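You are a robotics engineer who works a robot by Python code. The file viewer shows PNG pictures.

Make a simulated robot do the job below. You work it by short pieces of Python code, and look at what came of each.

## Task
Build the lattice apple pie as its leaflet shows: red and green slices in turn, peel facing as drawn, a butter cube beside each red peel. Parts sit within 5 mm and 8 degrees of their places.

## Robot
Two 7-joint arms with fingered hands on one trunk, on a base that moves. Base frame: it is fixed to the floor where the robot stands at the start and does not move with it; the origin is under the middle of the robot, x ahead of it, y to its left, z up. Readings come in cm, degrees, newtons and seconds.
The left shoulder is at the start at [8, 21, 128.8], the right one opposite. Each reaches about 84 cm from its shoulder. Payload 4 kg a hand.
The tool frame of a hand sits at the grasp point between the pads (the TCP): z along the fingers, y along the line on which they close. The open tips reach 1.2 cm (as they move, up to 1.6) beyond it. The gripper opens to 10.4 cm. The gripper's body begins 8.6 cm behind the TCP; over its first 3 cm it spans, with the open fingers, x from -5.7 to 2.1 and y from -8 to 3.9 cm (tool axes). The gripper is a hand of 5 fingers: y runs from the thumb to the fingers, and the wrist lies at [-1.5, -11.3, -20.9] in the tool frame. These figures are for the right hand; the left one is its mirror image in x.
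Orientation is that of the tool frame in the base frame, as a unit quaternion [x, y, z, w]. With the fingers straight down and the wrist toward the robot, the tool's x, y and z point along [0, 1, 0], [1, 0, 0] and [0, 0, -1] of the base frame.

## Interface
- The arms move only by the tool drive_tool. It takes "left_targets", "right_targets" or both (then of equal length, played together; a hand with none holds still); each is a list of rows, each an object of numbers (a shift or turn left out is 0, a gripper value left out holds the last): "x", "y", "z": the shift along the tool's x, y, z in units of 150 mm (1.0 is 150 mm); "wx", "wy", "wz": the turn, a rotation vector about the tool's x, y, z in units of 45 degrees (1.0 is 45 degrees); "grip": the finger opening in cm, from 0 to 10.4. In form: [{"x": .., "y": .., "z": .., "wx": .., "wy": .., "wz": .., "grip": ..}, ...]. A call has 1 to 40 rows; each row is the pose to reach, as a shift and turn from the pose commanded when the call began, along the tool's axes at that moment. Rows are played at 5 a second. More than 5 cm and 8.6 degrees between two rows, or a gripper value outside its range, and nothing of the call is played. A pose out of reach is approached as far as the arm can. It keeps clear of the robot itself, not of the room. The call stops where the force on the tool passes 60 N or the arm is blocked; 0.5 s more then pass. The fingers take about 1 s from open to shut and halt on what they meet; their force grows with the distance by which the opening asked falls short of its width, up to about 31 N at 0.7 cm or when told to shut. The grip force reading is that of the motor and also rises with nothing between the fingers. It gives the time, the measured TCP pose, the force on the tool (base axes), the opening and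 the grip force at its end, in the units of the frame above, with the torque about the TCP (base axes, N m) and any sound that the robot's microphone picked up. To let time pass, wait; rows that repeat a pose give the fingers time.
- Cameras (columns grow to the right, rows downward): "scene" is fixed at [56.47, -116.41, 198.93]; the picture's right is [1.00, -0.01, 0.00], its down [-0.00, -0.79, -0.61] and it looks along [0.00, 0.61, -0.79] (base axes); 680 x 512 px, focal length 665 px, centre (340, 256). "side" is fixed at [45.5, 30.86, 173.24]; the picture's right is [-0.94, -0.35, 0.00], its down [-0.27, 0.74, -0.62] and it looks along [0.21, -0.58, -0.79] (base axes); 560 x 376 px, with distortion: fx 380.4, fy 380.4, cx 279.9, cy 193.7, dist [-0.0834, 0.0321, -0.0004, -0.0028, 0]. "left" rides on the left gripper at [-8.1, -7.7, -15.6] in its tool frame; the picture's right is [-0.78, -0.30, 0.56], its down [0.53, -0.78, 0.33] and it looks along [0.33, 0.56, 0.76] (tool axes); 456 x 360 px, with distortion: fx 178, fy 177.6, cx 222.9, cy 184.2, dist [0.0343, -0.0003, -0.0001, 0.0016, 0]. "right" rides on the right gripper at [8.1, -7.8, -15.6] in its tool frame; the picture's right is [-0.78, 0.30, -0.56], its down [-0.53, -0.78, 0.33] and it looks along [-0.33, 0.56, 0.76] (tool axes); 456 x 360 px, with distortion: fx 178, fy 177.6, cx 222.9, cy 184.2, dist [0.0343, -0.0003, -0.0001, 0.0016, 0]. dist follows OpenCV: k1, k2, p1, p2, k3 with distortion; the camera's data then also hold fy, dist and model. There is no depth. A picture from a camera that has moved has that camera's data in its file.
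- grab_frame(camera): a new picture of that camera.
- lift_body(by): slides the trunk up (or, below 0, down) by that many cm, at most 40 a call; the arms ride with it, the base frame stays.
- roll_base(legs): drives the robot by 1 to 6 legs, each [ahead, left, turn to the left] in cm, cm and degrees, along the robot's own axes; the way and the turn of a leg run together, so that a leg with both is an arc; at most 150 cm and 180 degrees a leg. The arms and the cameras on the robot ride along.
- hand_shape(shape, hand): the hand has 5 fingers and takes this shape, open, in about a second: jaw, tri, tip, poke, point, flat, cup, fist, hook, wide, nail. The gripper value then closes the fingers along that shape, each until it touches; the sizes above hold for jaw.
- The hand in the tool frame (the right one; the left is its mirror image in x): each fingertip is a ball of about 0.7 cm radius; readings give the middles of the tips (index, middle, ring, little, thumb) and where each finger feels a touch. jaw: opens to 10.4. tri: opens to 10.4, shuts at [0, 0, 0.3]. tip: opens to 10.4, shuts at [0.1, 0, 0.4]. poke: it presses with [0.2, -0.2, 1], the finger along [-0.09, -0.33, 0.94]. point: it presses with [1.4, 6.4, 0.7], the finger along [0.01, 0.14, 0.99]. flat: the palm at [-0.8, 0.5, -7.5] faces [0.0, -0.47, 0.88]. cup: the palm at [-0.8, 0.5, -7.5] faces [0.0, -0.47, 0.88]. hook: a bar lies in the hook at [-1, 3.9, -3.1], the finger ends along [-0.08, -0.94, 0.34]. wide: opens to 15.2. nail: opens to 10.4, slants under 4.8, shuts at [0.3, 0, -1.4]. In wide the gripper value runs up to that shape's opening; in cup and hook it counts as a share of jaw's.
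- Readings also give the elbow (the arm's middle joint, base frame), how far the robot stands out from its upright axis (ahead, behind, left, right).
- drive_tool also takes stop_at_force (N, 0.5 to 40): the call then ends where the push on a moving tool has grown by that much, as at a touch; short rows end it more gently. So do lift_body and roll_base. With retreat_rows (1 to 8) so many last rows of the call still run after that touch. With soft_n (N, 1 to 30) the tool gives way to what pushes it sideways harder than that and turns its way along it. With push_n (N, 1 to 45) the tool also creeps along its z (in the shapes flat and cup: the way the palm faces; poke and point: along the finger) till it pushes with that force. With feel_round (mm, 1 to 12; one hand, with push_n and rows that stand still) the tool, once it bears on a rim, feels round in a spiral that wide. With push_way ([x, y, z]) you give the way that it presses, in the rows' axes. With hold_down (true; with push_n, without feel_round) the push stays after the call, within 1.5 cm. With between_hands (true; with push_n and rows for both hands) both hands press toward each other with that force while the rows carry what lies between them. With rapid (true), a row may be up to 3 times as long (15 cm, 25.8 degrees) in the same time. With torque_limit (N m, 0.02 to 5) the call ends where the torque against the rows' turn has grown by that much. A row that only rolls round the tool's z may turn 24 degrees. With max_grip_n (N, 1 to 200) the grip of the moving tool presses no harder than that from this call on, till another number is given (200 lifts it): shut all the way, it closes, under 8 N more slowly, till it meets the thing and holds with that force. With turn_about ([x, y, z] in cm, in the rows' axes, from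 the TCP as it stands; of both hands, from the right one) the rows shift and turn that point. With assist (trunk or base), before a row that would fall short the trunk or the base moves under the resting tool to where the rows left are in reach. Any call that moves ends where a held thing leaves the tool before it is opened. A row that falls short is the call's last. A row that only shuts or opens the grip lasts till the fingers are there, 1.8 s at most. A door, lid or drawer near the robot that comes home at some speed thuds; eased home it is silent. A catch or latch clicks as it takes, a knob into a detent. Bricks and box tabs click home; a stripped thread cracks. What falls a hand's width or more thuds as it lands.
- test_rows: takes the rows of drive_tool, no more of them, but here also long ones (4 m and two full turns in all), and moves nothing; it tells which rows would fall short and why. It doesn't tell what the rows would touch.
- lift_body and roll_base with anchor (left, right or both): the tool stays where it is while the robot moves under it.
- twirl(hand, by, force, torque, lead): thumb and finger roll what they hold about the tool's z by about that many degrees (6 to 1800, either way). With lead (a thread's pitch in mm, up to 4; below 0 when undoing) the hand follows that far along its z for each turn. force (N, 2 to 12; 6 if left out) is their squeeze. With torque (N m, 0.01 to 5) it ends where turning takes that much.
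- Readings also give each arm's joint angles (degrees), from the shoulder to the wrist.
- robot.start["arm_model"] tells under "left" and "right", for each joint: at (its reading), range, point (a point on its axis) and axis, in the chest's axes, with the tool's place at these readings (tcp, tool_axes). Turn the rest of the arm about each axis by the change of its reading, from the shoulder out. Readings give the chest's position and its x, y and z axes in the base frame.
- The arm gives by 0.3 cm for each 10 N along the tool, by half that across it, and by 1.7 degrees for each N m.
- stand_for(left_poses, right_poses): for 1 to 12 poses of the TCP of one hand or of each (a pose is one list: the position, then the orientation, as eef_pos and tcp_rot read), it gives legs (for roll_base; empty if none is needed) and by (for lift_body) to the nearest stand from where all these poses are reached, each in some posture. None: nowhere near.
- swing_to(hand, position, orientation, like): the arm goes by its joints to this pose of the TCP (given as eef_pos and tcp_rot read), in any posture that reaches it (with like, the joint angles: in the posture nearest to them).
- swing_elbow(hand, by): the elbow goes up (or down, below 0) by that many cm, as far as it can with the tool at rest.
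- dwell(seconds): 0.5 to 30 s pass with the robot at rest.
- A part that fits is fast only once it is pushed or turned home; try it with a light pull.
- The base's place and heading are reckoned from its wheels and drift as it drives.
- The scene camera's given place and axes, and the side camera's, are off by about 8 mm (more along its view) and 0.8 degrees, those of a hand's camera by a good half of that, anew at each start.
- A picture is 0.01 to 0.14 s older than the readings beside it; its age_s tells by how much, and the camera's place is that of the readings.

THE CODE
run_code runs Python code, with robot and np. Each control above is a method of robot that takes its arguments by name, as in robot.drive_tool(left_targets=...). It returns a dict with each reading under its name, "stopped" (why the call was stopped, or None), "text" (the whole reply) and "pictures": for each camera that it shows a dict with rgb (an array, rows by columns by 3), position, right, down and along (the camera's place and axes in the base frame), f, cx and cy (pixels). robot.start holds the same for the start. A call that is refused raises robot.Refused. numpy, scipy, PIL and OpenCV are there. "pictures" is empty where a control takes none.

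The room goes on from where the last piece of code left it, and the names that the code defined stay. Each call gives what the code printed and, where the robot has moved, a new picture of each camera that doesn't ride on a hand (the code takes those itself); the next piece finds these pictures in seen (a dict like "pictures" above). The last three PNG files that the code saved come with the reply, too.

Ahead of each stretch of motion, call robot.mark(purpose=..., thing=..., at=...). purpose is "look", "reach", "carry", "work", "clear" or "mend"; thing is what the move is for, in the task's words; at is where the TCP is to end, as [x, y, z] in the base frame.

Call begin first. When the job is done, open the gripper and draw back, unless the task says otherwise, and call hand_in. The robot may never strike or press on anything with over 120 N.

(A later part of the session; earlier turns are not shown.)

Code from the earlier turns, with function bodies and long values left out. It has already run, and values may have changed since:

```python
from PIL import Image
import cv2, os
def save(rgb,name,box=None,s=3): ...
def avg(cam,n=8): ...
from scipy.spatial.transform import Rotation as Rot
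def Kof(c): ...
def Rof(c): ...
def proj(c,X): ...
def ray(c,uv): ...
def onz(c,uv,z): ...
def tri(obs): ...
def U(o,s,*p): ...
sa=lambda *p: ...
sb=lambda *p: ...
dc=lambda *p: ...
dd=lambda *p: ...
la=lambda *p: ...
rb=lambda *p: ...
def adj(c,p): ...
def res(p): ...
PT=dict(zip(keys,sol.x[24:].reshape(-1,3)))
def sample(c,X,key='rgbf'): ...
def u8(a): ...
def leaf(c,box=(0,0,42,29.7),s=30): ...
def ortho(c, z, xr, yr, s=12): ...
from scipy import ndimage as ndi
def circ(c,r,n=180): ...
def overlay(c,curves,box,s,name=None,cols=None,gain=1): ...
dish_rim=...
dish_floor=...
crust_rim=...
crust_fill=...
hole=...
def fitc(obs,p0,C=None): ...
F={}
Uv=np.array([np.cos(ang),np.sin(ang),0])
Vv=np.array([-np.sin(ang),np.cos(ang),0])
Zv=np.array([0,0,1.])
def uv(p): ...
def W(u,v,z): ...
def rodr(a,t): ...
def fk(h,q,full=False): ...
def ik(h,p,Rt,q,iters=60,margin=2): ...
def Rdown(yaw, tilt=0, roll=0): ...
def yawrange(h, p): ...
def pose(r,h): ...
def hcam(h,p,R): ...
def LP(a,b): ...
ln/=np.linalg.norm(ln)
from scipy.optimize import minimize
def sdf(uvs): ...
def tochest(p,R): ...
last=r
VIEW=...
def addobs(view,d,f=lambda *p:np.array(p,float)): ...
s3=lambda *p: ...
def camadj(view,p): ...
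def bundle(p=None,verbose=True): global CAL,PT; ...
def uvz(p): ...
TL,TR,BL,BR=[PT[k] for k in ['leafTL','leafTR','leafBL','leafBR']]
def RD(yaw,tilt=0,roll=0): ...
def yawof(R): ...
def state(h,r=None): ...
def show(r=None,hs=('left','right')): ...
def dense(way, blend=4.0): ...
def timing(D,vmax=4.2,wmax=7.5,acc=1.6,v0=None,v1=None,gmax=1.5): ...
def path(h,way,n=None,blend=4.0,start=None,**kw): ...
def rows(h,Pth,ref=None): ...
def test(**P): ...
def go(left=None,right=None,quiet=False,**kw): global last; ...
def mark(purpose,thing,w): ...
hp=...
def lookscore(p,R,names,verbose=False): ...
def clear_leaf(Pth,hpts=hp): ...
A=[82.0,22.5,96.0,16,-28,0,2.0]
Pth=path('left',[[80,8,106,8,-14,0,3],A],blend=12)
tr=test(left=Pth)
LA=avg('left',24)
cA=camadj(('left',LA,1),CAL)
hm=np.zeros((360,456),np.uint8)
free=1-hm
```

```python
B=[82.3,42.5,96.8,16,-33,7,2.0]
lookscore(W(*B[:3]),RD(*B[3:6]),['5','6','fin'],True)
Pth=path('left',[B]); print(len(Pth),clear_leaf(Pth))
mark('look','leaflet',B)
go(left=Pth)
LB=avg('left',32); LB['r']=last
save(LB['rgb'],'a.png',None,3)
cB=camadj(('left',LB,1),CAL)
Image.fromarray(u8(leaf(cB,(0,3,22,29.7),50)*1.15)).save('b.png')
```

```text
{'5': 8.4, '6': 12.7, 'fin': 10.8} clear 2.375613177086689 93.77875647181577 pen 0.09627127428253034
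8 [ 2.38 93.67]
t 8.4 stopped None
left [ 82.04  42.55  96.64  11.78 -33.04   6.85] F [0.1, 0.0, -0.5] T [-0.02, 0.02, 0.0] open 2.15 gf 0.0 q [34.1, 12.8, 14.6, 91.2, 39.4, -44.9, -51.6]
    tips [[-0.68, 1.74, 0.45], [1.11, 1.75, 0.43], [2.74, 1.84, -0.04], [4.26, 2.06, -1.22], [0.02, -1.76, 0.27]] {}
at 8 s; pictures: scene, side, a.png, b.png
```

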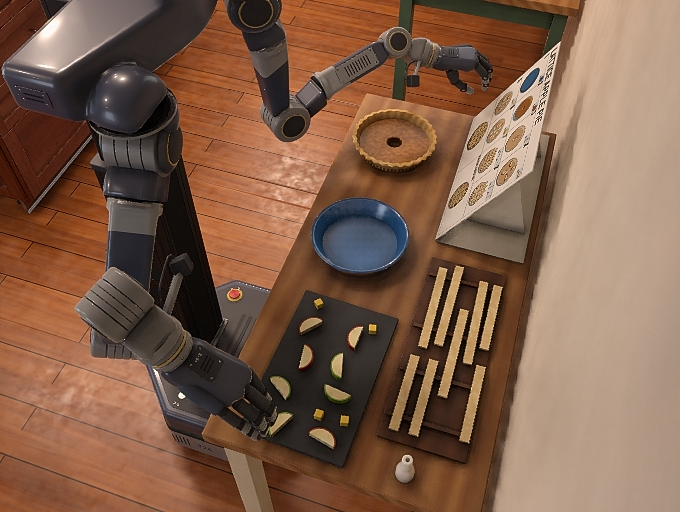

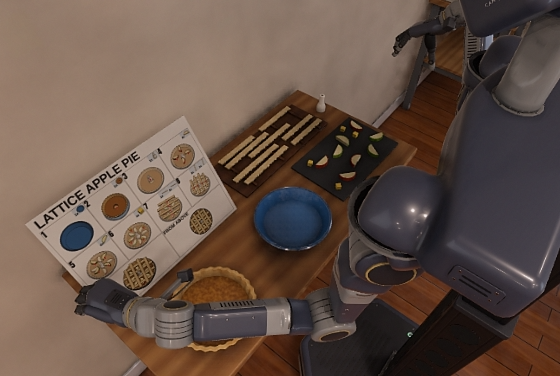

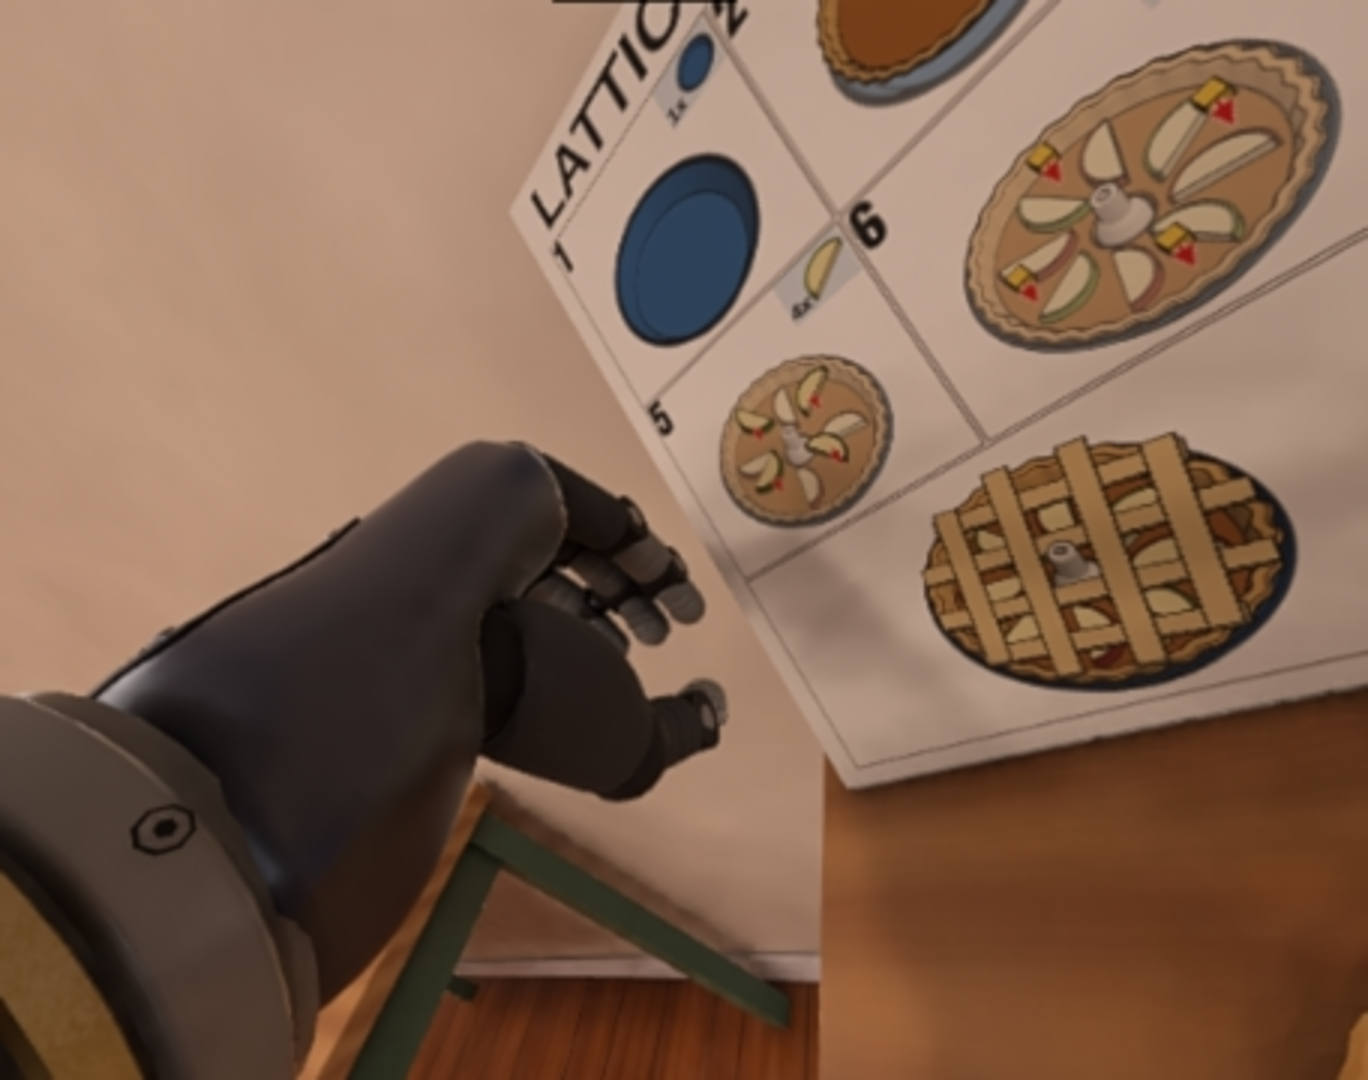

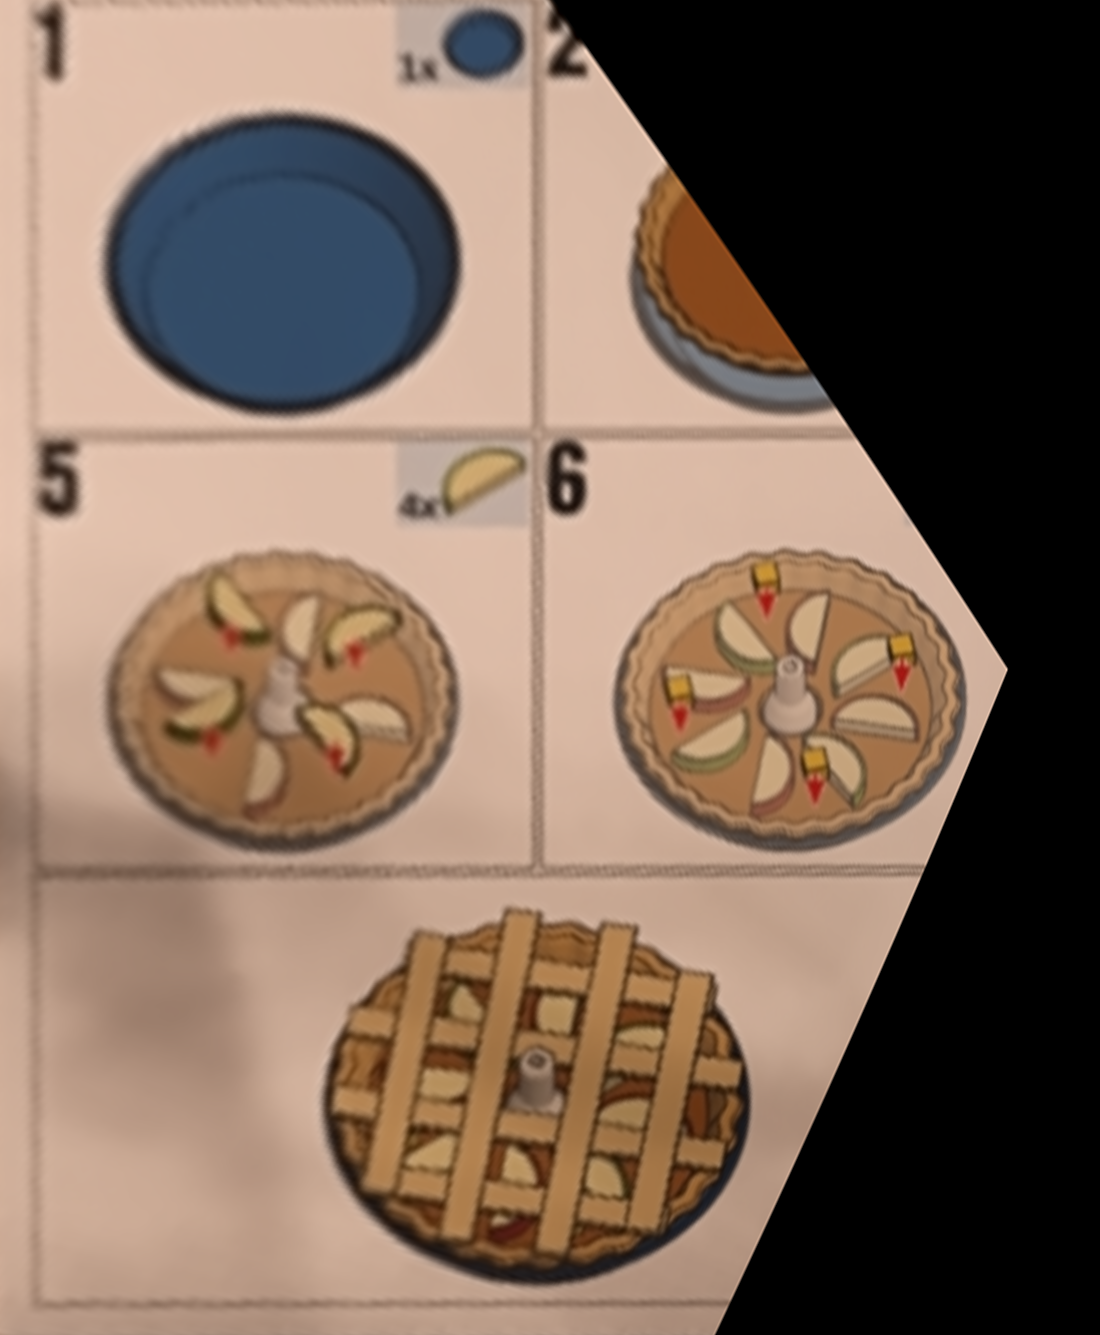

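```python
def Rdown(yaw,tilt=0,roll=0):
    a=np.radians(yaw); y=np.array([np.cos(a),np.sin(a),0]); z=np.array([0,0,-1.]); x=np.cross(y,z)
    return np.stack([x,y,z],1)@Rot.from_euler('XY',[tilt,roll],degrees=True).as_matrix()
def state(h,r=None):
    r=r or last; p,R=pose(r,h); e=Rot.from_matrix(RD(yawof(R)).T@R).as_euler('XYZ',degrees=True)
    return np.r_[uvz(p),yawof(R),e[0],e[1]]
print(state('left'), np.abs(RD(*state('left')[3:])-pose(last,'left')[1]).max())
VIEW['LA']=('left',LA,1); VIEW['LB']=('left',LB,1)
addobs('LA',dict(leafTL=(326,391),leafBL=(534,817),g_7_8_top=(876,207),g_7_8_bot=(993,453),g_mid_bot=(828,748),g_mid_23=(737,566),g_mid_12=(646,392),topview=(1064,592)),s3)
addobs('LB',dict(leafTL=(509,211),leafBL=(851,789),g_5_6_top=(838,216),g_5_6_bot=(986,441),g_bl=(859,768),g_l_23=(750,579),g_l_12=(648,402),fin_fun=(1060,549)),s3)
addobs('side',dict(g_7_8_top=(657,310),g_7_8_bot=(726,426),g_mid_bot=(678,629),g_mid_23=(608,533),g_mid_12=(529,421),g_5_6_top=(384,529),g_5_6_bot=(476,640),g_bl=(426,864),g_l_23=(335,763),g_l_12=(232,648)),dd)
addobs('left',dict(g_7_8_top=(440,339),g_7_8_bot=(491,461),g_mid_bot=(417,607),g_mid_23=(374,520),g_mid_12=(320,415),g_5_6_top=(217,476),g_5_6_bot=(273,566)),la)
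bundle(CAL)
for k in PT:
    if k[:2] in('g_','le'): print(k,uvz(PT[k]))
```

```text
[ 82.04  42.55  96.64  11.78 -32.77   8.15] 1.6653345369377348e-16
[[-0.08 -0.4  -0.4  -0.12  0.41 -0.46]
 [ 0.23  0.08  0.23  0.7   0.2  -0.07]
 [-0.11 -0.11  0.34 -0.14  0.18 -0.25]
 [ 0.    0.35 -0.1   0.08  0.26  0.02]] [ 0.19 -0.1   0.24] rms 0.8469308926359517
scene rms px 0.31 []
side rms px 0.36 []
left rms px 0.51 []
right rms px 0.51 [('s1b', np.float64(1.3))]
L1 rms px 0.48 [('boardB', np.float64(1.1))]
R1 rms px 0.82 [('boardC', np.float64(1.1)), ('s3a', np.float64(1.4)), ('s1b', np.float64(1.2)), ('s2b', np.float64(1.7)), ('s7b', np.float64(1.6))]
LA rms px 0.54 [('leafTL', np.float64(1.3))]
LB rms px 0.16 []
leafBR [82.85  0.89 86.44]
leafTR [ 97.88   1.03 112.38]
leafTL [ 97.63  42.96 112.56]
leafBL [82.67 42.87 86.4 ]
g_7_8_top [ 92.13  11.74 102.33]
g_7_8_bot [87.71 11.8  94.66]
g_mid_bot [83.36 21.94 86.93]
g_mid_23 [87.53 21.9  94.61]
g_mid_12 [ 91.76  22.05 102.09]
g_5_6_top [ 91.92  32.03 102.3 ]
g_5_6_bot [87.42 32.04 94.78]
g_bl [83.05 42.   87.03]
g_l_23 [87.42 41.88 94.59]
g_l_12 [ 91.92  41.79 102.37]
at 8 s; pictures: none, as the robot has not moved
```

```python
lp=np.array([PT[k] for k in PT if k[:2] in('g_','le')]); lc=lp.mean(0); ln=np.linalg.svd(lp-lc)[2][2]; ln*=np.sign(ln[2])
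ea=np.cross(Zv,ln); ea/=np.linalg.norm(ea); eb=np.cross(ea,ln); eb*=-np.sign(eb[2])
O=PT['leafTL']-ln*((PT['leafTL']-lc)@ln); print(uvz(ea),uvz(eb),(lp-lc)@ln)
print({k:np.round([(PT[k]-O)@ea,(PT[k]-O)@eb],2).tolist() for k in PT if k[:2] in('g_','le')})
def leaf2(c,box,s):
    u=box[0]+(np.arange(int((box[2]-box[0])*s))+.5)/s; v=box[1]+(np.arange(int((box[3]-box[1])*s))+.5)/s
    uu,vv=np.meshgrid(u,v); return sample(c,O+uu[...,None]*ea+vv[...,None]*eb)
def sharp(c,sig=1.0,k=1.0):
    c=dict(c); a=c['rgbf']; c['rgbf']=a+k*(a-cv2.GaussianBlur(a,(0,0),sig)); return c
cA=camadj('LA',CAL); cB=camadj('LB',CAL)
PB={'6':(cB,(12,13.2,20,21.2)),'top':(cA,(27,21.5,35,29.5)),'7':(cA,(22,13,30,21)),'8':(cA,(32,13,40,21)),'fin':(cB,(6.2,20.8,15.6,29.6)),'5':(cB,(1.8,13.2,9.8,21.2)),'3':(cA,(22,4.4,30,12.4)),'1':(cB,(1.8,4.4,9.8,12.4))}
IM={k:leaf2(sharp(c),b,140) for k,(c,b) in PB.items()}
for n,k in zip('abc',['6','top','7']):
    a=IM[k]; Image.fromarray(u8(a/np.percentile(a,97,axis=(0,1))*250)).save(n+'.png')
```

```text
[ 0.01 -1.    0.  ] [-0.5  -0.   -0.87] [ 0.14 -0.    0.05  0.02 -0.08 -0.06 -0.19  0.01  0.06 -0.03  0.14  0.01 -0.02 -0.05]
{'leafBR': [41.97, 30.15], 'leafTR': [41.93, 0.17], 'leafTL': [0.0, 0.0], 'leafBL': [-0.01, 30.13], 'g_7_8_top': [31.18, 11.72], 'g_7_8_bot': [31.1, 20.57], 'g_mid_bot': [20.92, 29.4], 'g_mid_23': [20.99, 20.67], 'g_mid_12': [20.87, 12.08], 'g_5_6_top': [10.89, 11.77], 'g_5_6_bot': [10.85, 20.54], 'g_bl': [0.86, 29.4], 'g_l_23': [1.01, 20.67], 'g_l_12': [1.14, 11.68]}
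at 8 s; pictures: a.png, b.png, c.png
```

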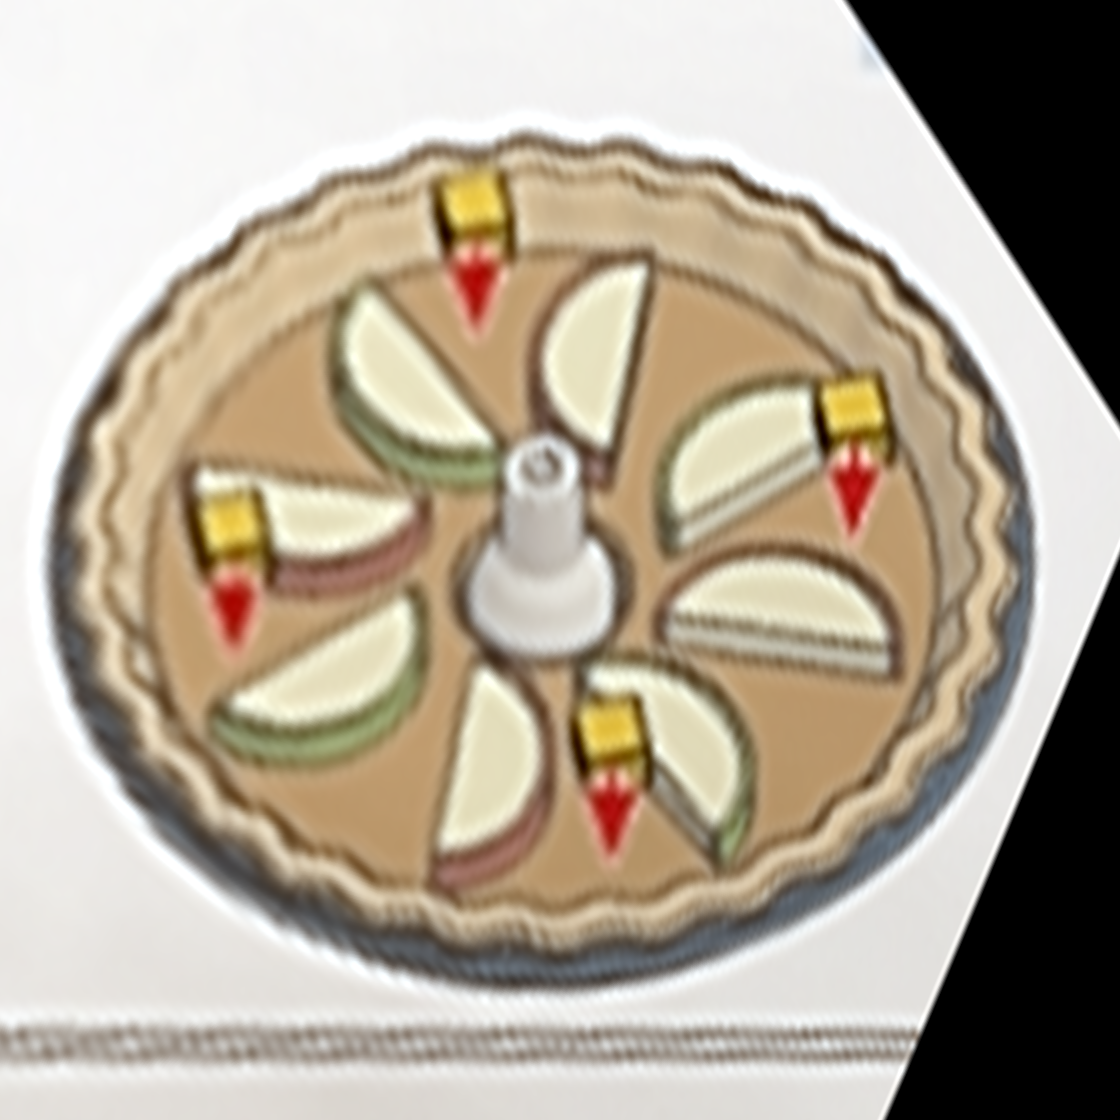

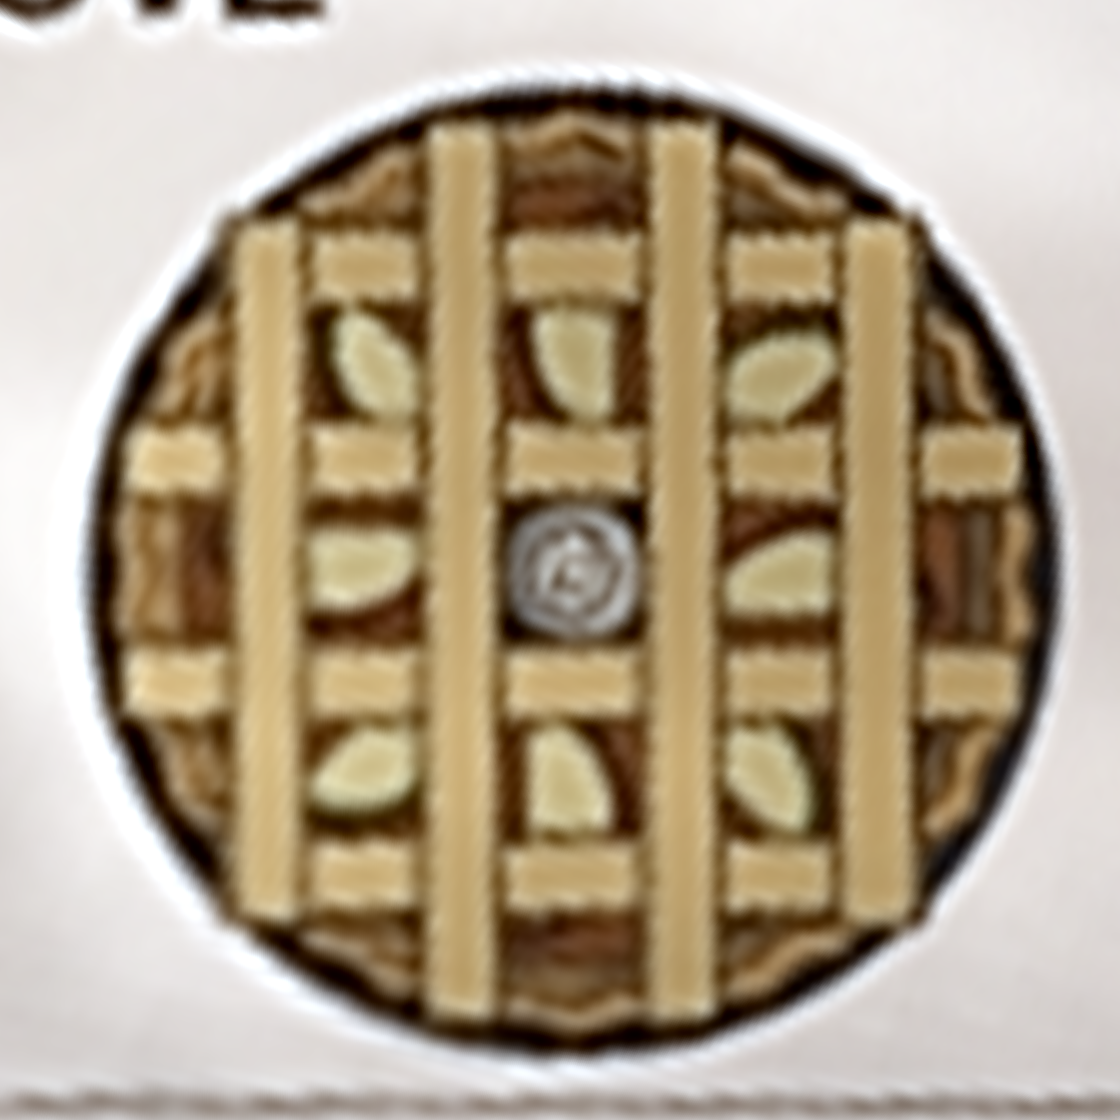

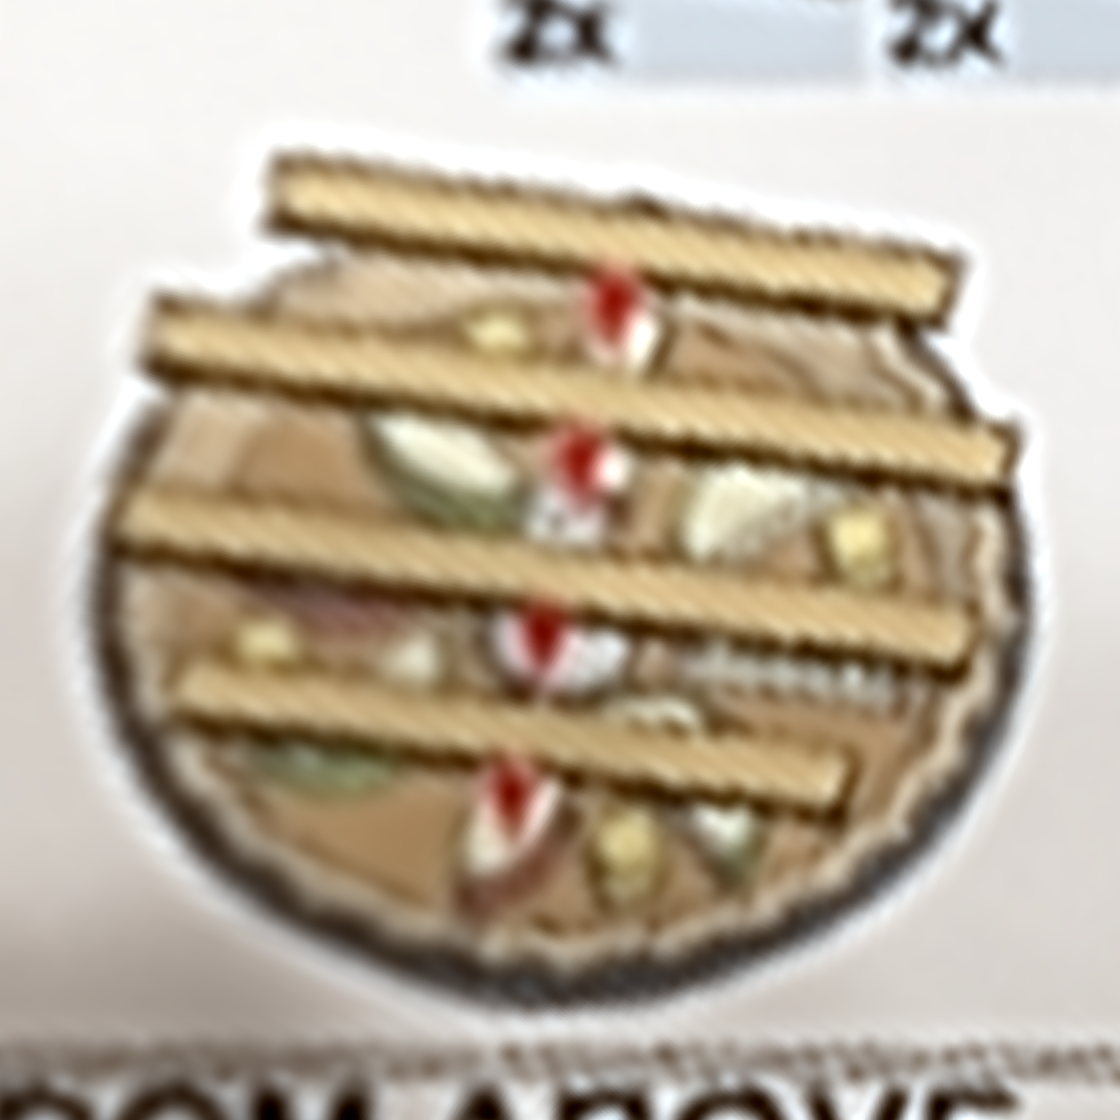

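```python
def panel_plan(k,c0,s,az,el,half=11,res=50,rot=0,img=None):
    g=(np.arange(2*half*res)+.5)/res-half; X,Y=np.meshgrid(g,-g)
    a=np.radians(rot-az); x=X*np.cos(a)-Y*np.sin(a); y=X*np.sin(a)+Y*np.cos(a)
    return cv2.remap(IM[k] if img is None else img,(c0[0]+s*x-.5).astype(np.float32),(c0[1]-s*y*np.sin(np.radians(el))-.5).astype(np.float32),cv2.INTER_LINEAR)
def grid(im,half,res,step=1):
    im=im.copy()
    for i in np.arange(-half,half+.01,step):
        for j in np.arange(-half,half+.01,step):
            cv2.circle(im,(int((i+half)*res),int((j+half)*res)),2 if (i and j) else 3,(0,0,255),-1)
    return im
def nrm(a): return a/np.percentile(a,97,axis=(0,1))*250
I6=nrm(IM['6'])
def flesh(a): return np.clip((a[...,1]-165)/50,0,1)*np.clip((a[...,2]-110)/50,0,1)
F6=flesh(I6).astype(np.float32)
g=(np.arange(2*9*15)+.5)/15-9; X,Y=np.meshgrid(g,-g); ann=(np.hypot(X,Y)>2.9)&(np.hypot(X,Y)<7.6)
def cost(p):
    A=np.array([panel_plan('6',p[:2],46.7,10,p[2],9,15,45*i,cv2.GaussianBlur(F6,(0,0),3)) for i in range(8)])
    return np.abs(A-np.median(A,0))[:,ann].mean()
s=minimize(cost,[544,556,55],method='Nelder-Mead',options=dict(xatol=.05,fatol=1e-6,initial_simplex=[[544,556,55],[547,556,55],[544,559,55],[544,556,56]])); print(s.x,s.fun); p6=s.x
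Image.fromarray(grid(u8(panel_plan('6',p6[:2],46.7,10,p6[2],img=I6)),11,50)).save('a.png')
A=np.array([panel_plan('6',p6[:2],46.7,10,p6[2],9,70,45*i,I6) for i in range(8)])
m=np.vstack([grid(u8(np.median(A[i::j],0)),9,70)[70*6:70*12,70*9:] for i,j in((0,1),(0,2),(1,2))])
Image.fromarray(m).resize((945,1890)).save('b.png')
It=nrm(IM['top'])
A=np.array([panel_plan('top',(573.5,571),45.85,0,90,11,50,90*i,It) for i in range(4)])
Image.fromarray(grid(u8(A.mean(0)),11,50)).save('c.png')
```

```text
[542.34 556.84  58.19] 0.038962043821811676
at 8 s; pictures: a.png, b.png, c.png
```

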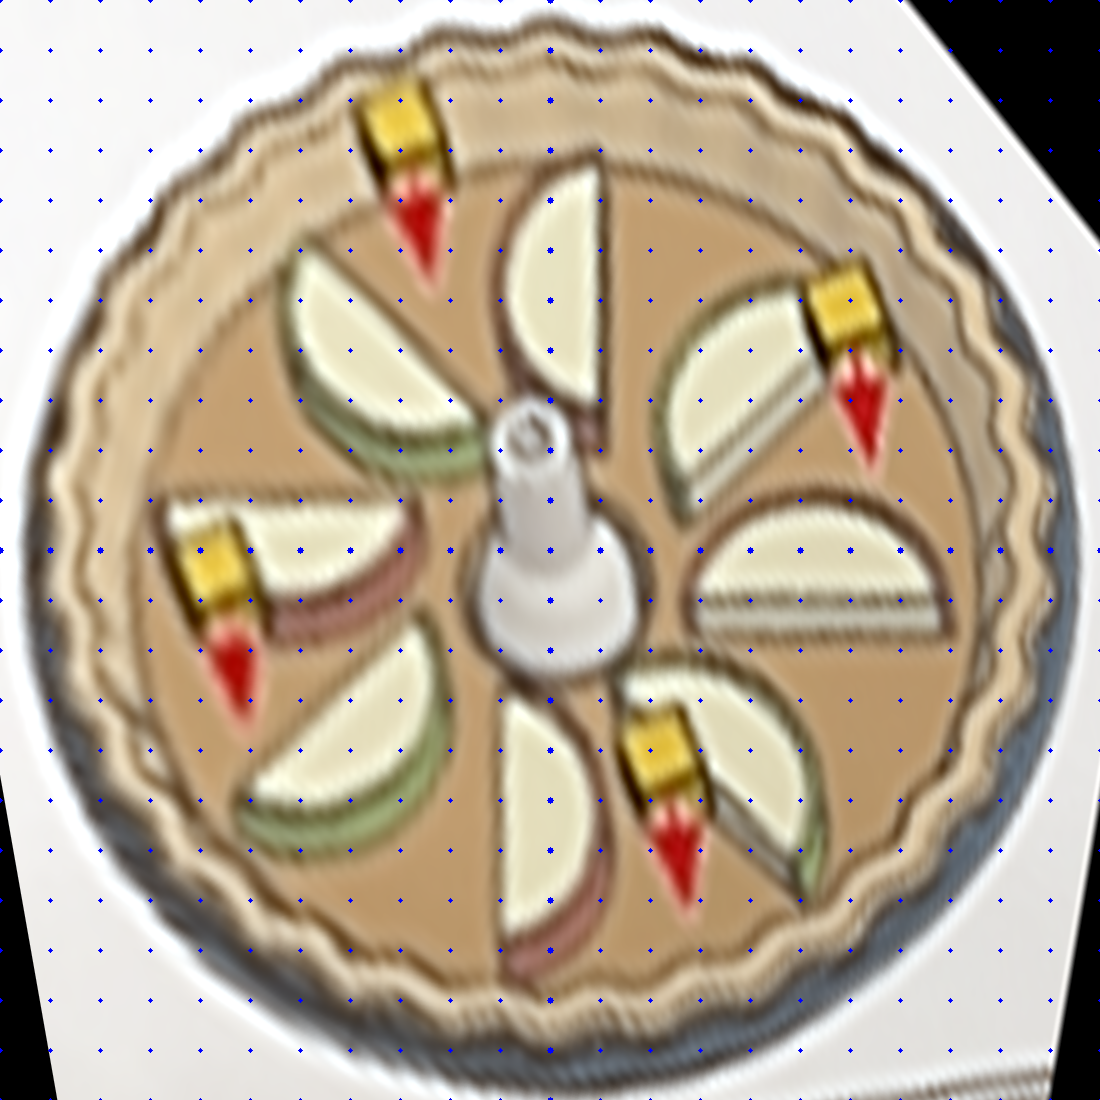

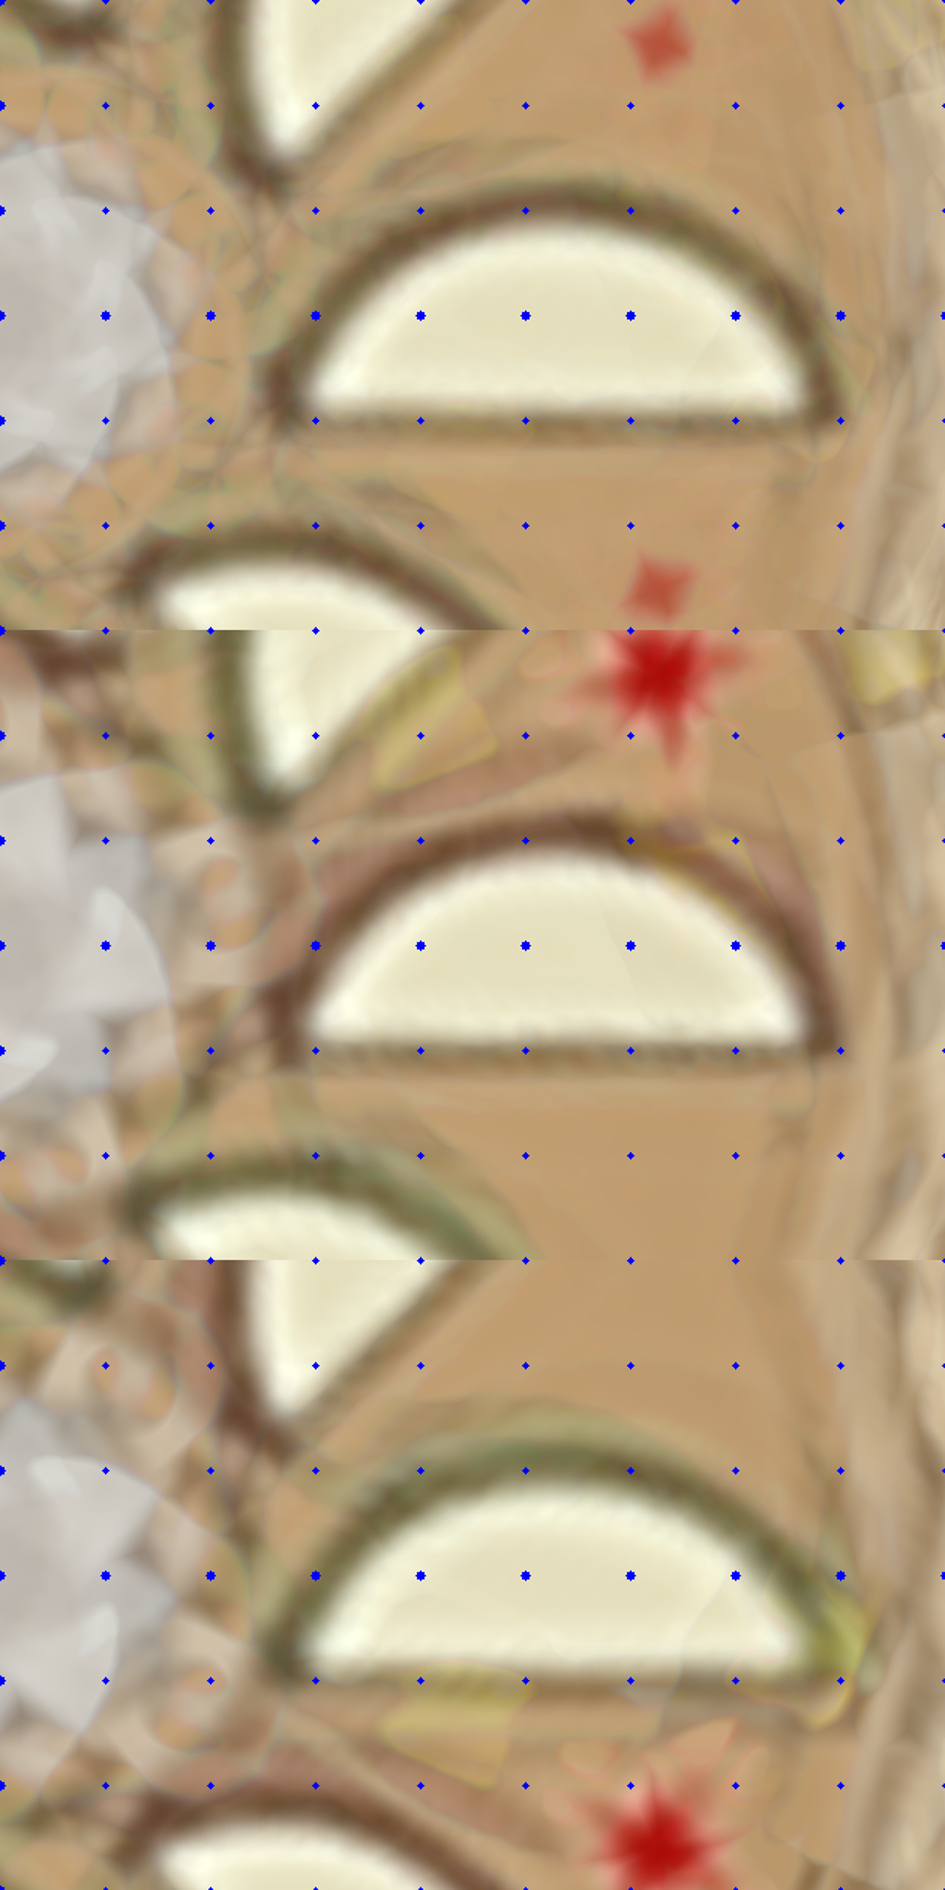

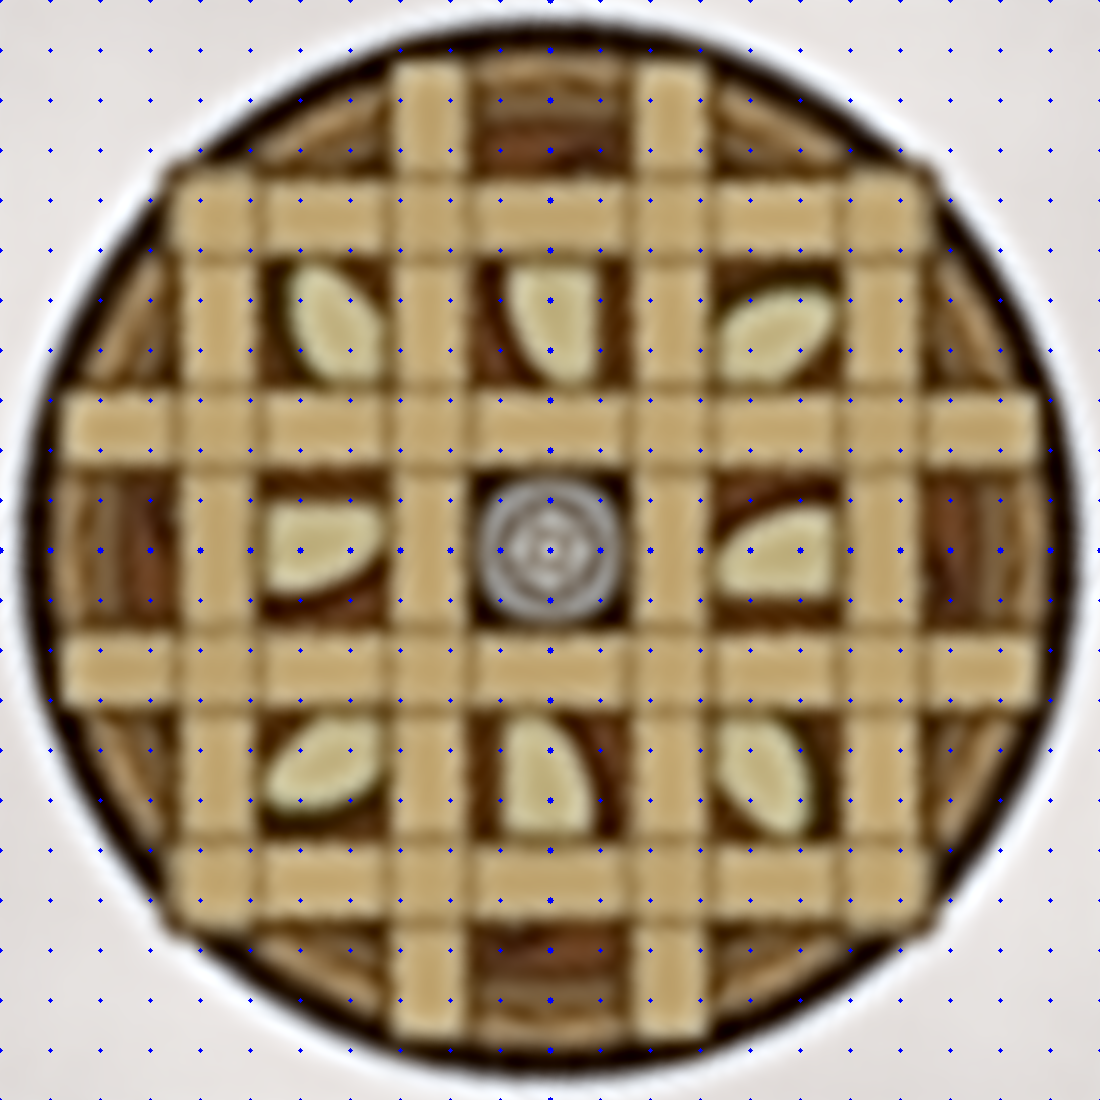

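```python
def plan(c,u0,v0,z,half=12,res=45,rot=0):
    # picture: up = +u, right = -v  (as the robot and the leaflet see it)
    g=(np.arange(int(2*half*res))+.5)/res-half; X,Y=np.meshgrid(g,-g)
    a=np.radians(rot); x=X*np.cos(a)-Y*np.sin(a); y=X*np.sin(a)+Y*np.cos(a)
    return sample(c,(u0+y)[...,None]*Uv+(v0-x)[...,None]*Vv+z*Zv)
C1={v:camadj(v,CAL) for v in VIEW}
for n,o,p in [('dish_rim',dish_rim,[61,-26,90,10]),('dish_floor',dish_floor,[61,-26,87,8]),('crust_rim',crust_rim,[71,4,90,10]),('crust_fill',crust_fill,[71,4,88,8]),('hole',hole,[71,4,88,2])]:
    F[n],e=fitc(o,p,C1); print(n,uvz(F[n][:3]),F[n][3],e)
cu,cv_=uv(F['hole'][:2])
ims=[grid(u8(plan(C1[v],cu,cv_,89.9,12,30)*g_),12,30,2) for v,g_ in(('side',1.4),('scene',1),('left',1.2),('LA',1.2))]
Image.fromarray(np.vstack([np.hstack(ims[:2]),np.hstack(ims[2:])])).save('a.png')
def flute(im,half,res,r0,r1,a0=0,a1=360):
    a=np.radians(np.arange(a0,a1,.5)); rr=np.linspace(r0,r1,8)
    x=(half+rr[:,None]*np.cos(a))*res-.5; y=(half-rr[:,None]*np.sin(a))*res-.5
    s=ndi.map_coordinates(im.mean(2),[y,x],order=1).mean(0); s=s-ndi.gaussian_filter1d(s,20)
    out=[(n,np.sum(s*np.exp(1j*n*a))/len(a)) for n in range(20,40)]; out.sort(key=lambda t:-abs(t[1]))
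    return [(n,round(abs(z),1),round(np.degrees(np.angle(z))/n,1)) for n,z in out[:3]]
for v in('side','scene','left'): print(v,flute(plan(C1[v],cu,cv_,89.9,12,30),12,30,9.9,10.4))
print('top',flute(panel_plan('top',(573.5,571),45.85,0,90,11,50,0,It),11,50,9.8,10.2))
P6=panel_plan('6',(542.3,556.8-27),46.7,10,58,img=I6); print('6',flute(P6,11,50,9.8,10.2))
Image.fromarray(grid(u8(P6),11,50)).save('b.png')
a=IM['1']; b=IM['3']; Image.fromarray(u8(np.hstack([nrm(a),nrm(b)]))).resize((1680,840)).save('c.png')
```

```text
dish_rim [67.43 -5.12 89.37] 10.519716247338245 0.19635962130313667
dish_floor [67.57 -5.25 86.37] 8.063153981690654 0.14940702544171744
crust_rim [66.4  26.3  89.44] 10.305510928090278 0.1974989725856521
crust_fill [66.31 26.48 88.07] 8.411729634443557 0.18348301264894323
hole [66.32 26.45 87.65] 1.8418983976226984 0.07214568385716884
side [(30, np.float64(9.4), np.float64(-0.0)), (31, np.float64(2.5), np.float64(-3.7)), (29, np.float64(1.1), np.float64(-4.8))]
scene [(31, np.float64(4.8), np.float64(0.6)), (30, np.float64(2.1), np.float64(-0.8)), (29, np.float64(1.9), np.float64(-4.6))]
left [(30, np.float64(4.6), np.float64(-0.3)), (31, np.float64(3.3), np.float64(-1.6)), (29, np.float64(1.4), np.float64(-3.7))]
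top [(24, np.float64(14.1), np.float64(-0.0)), (36, np.float64(7.7), np.float64(-4.9)), (30, np.float64(6.8), np.float64(5.7))]
6 [(31, np.float64(11.0), np.float64(2.9)), (28, np.float64(6.5), np.float64(5.2)), (27, np.float64(4.2), np.float64(2.0))]
at 8 s; pictures: a.png, b.png, c.png
```

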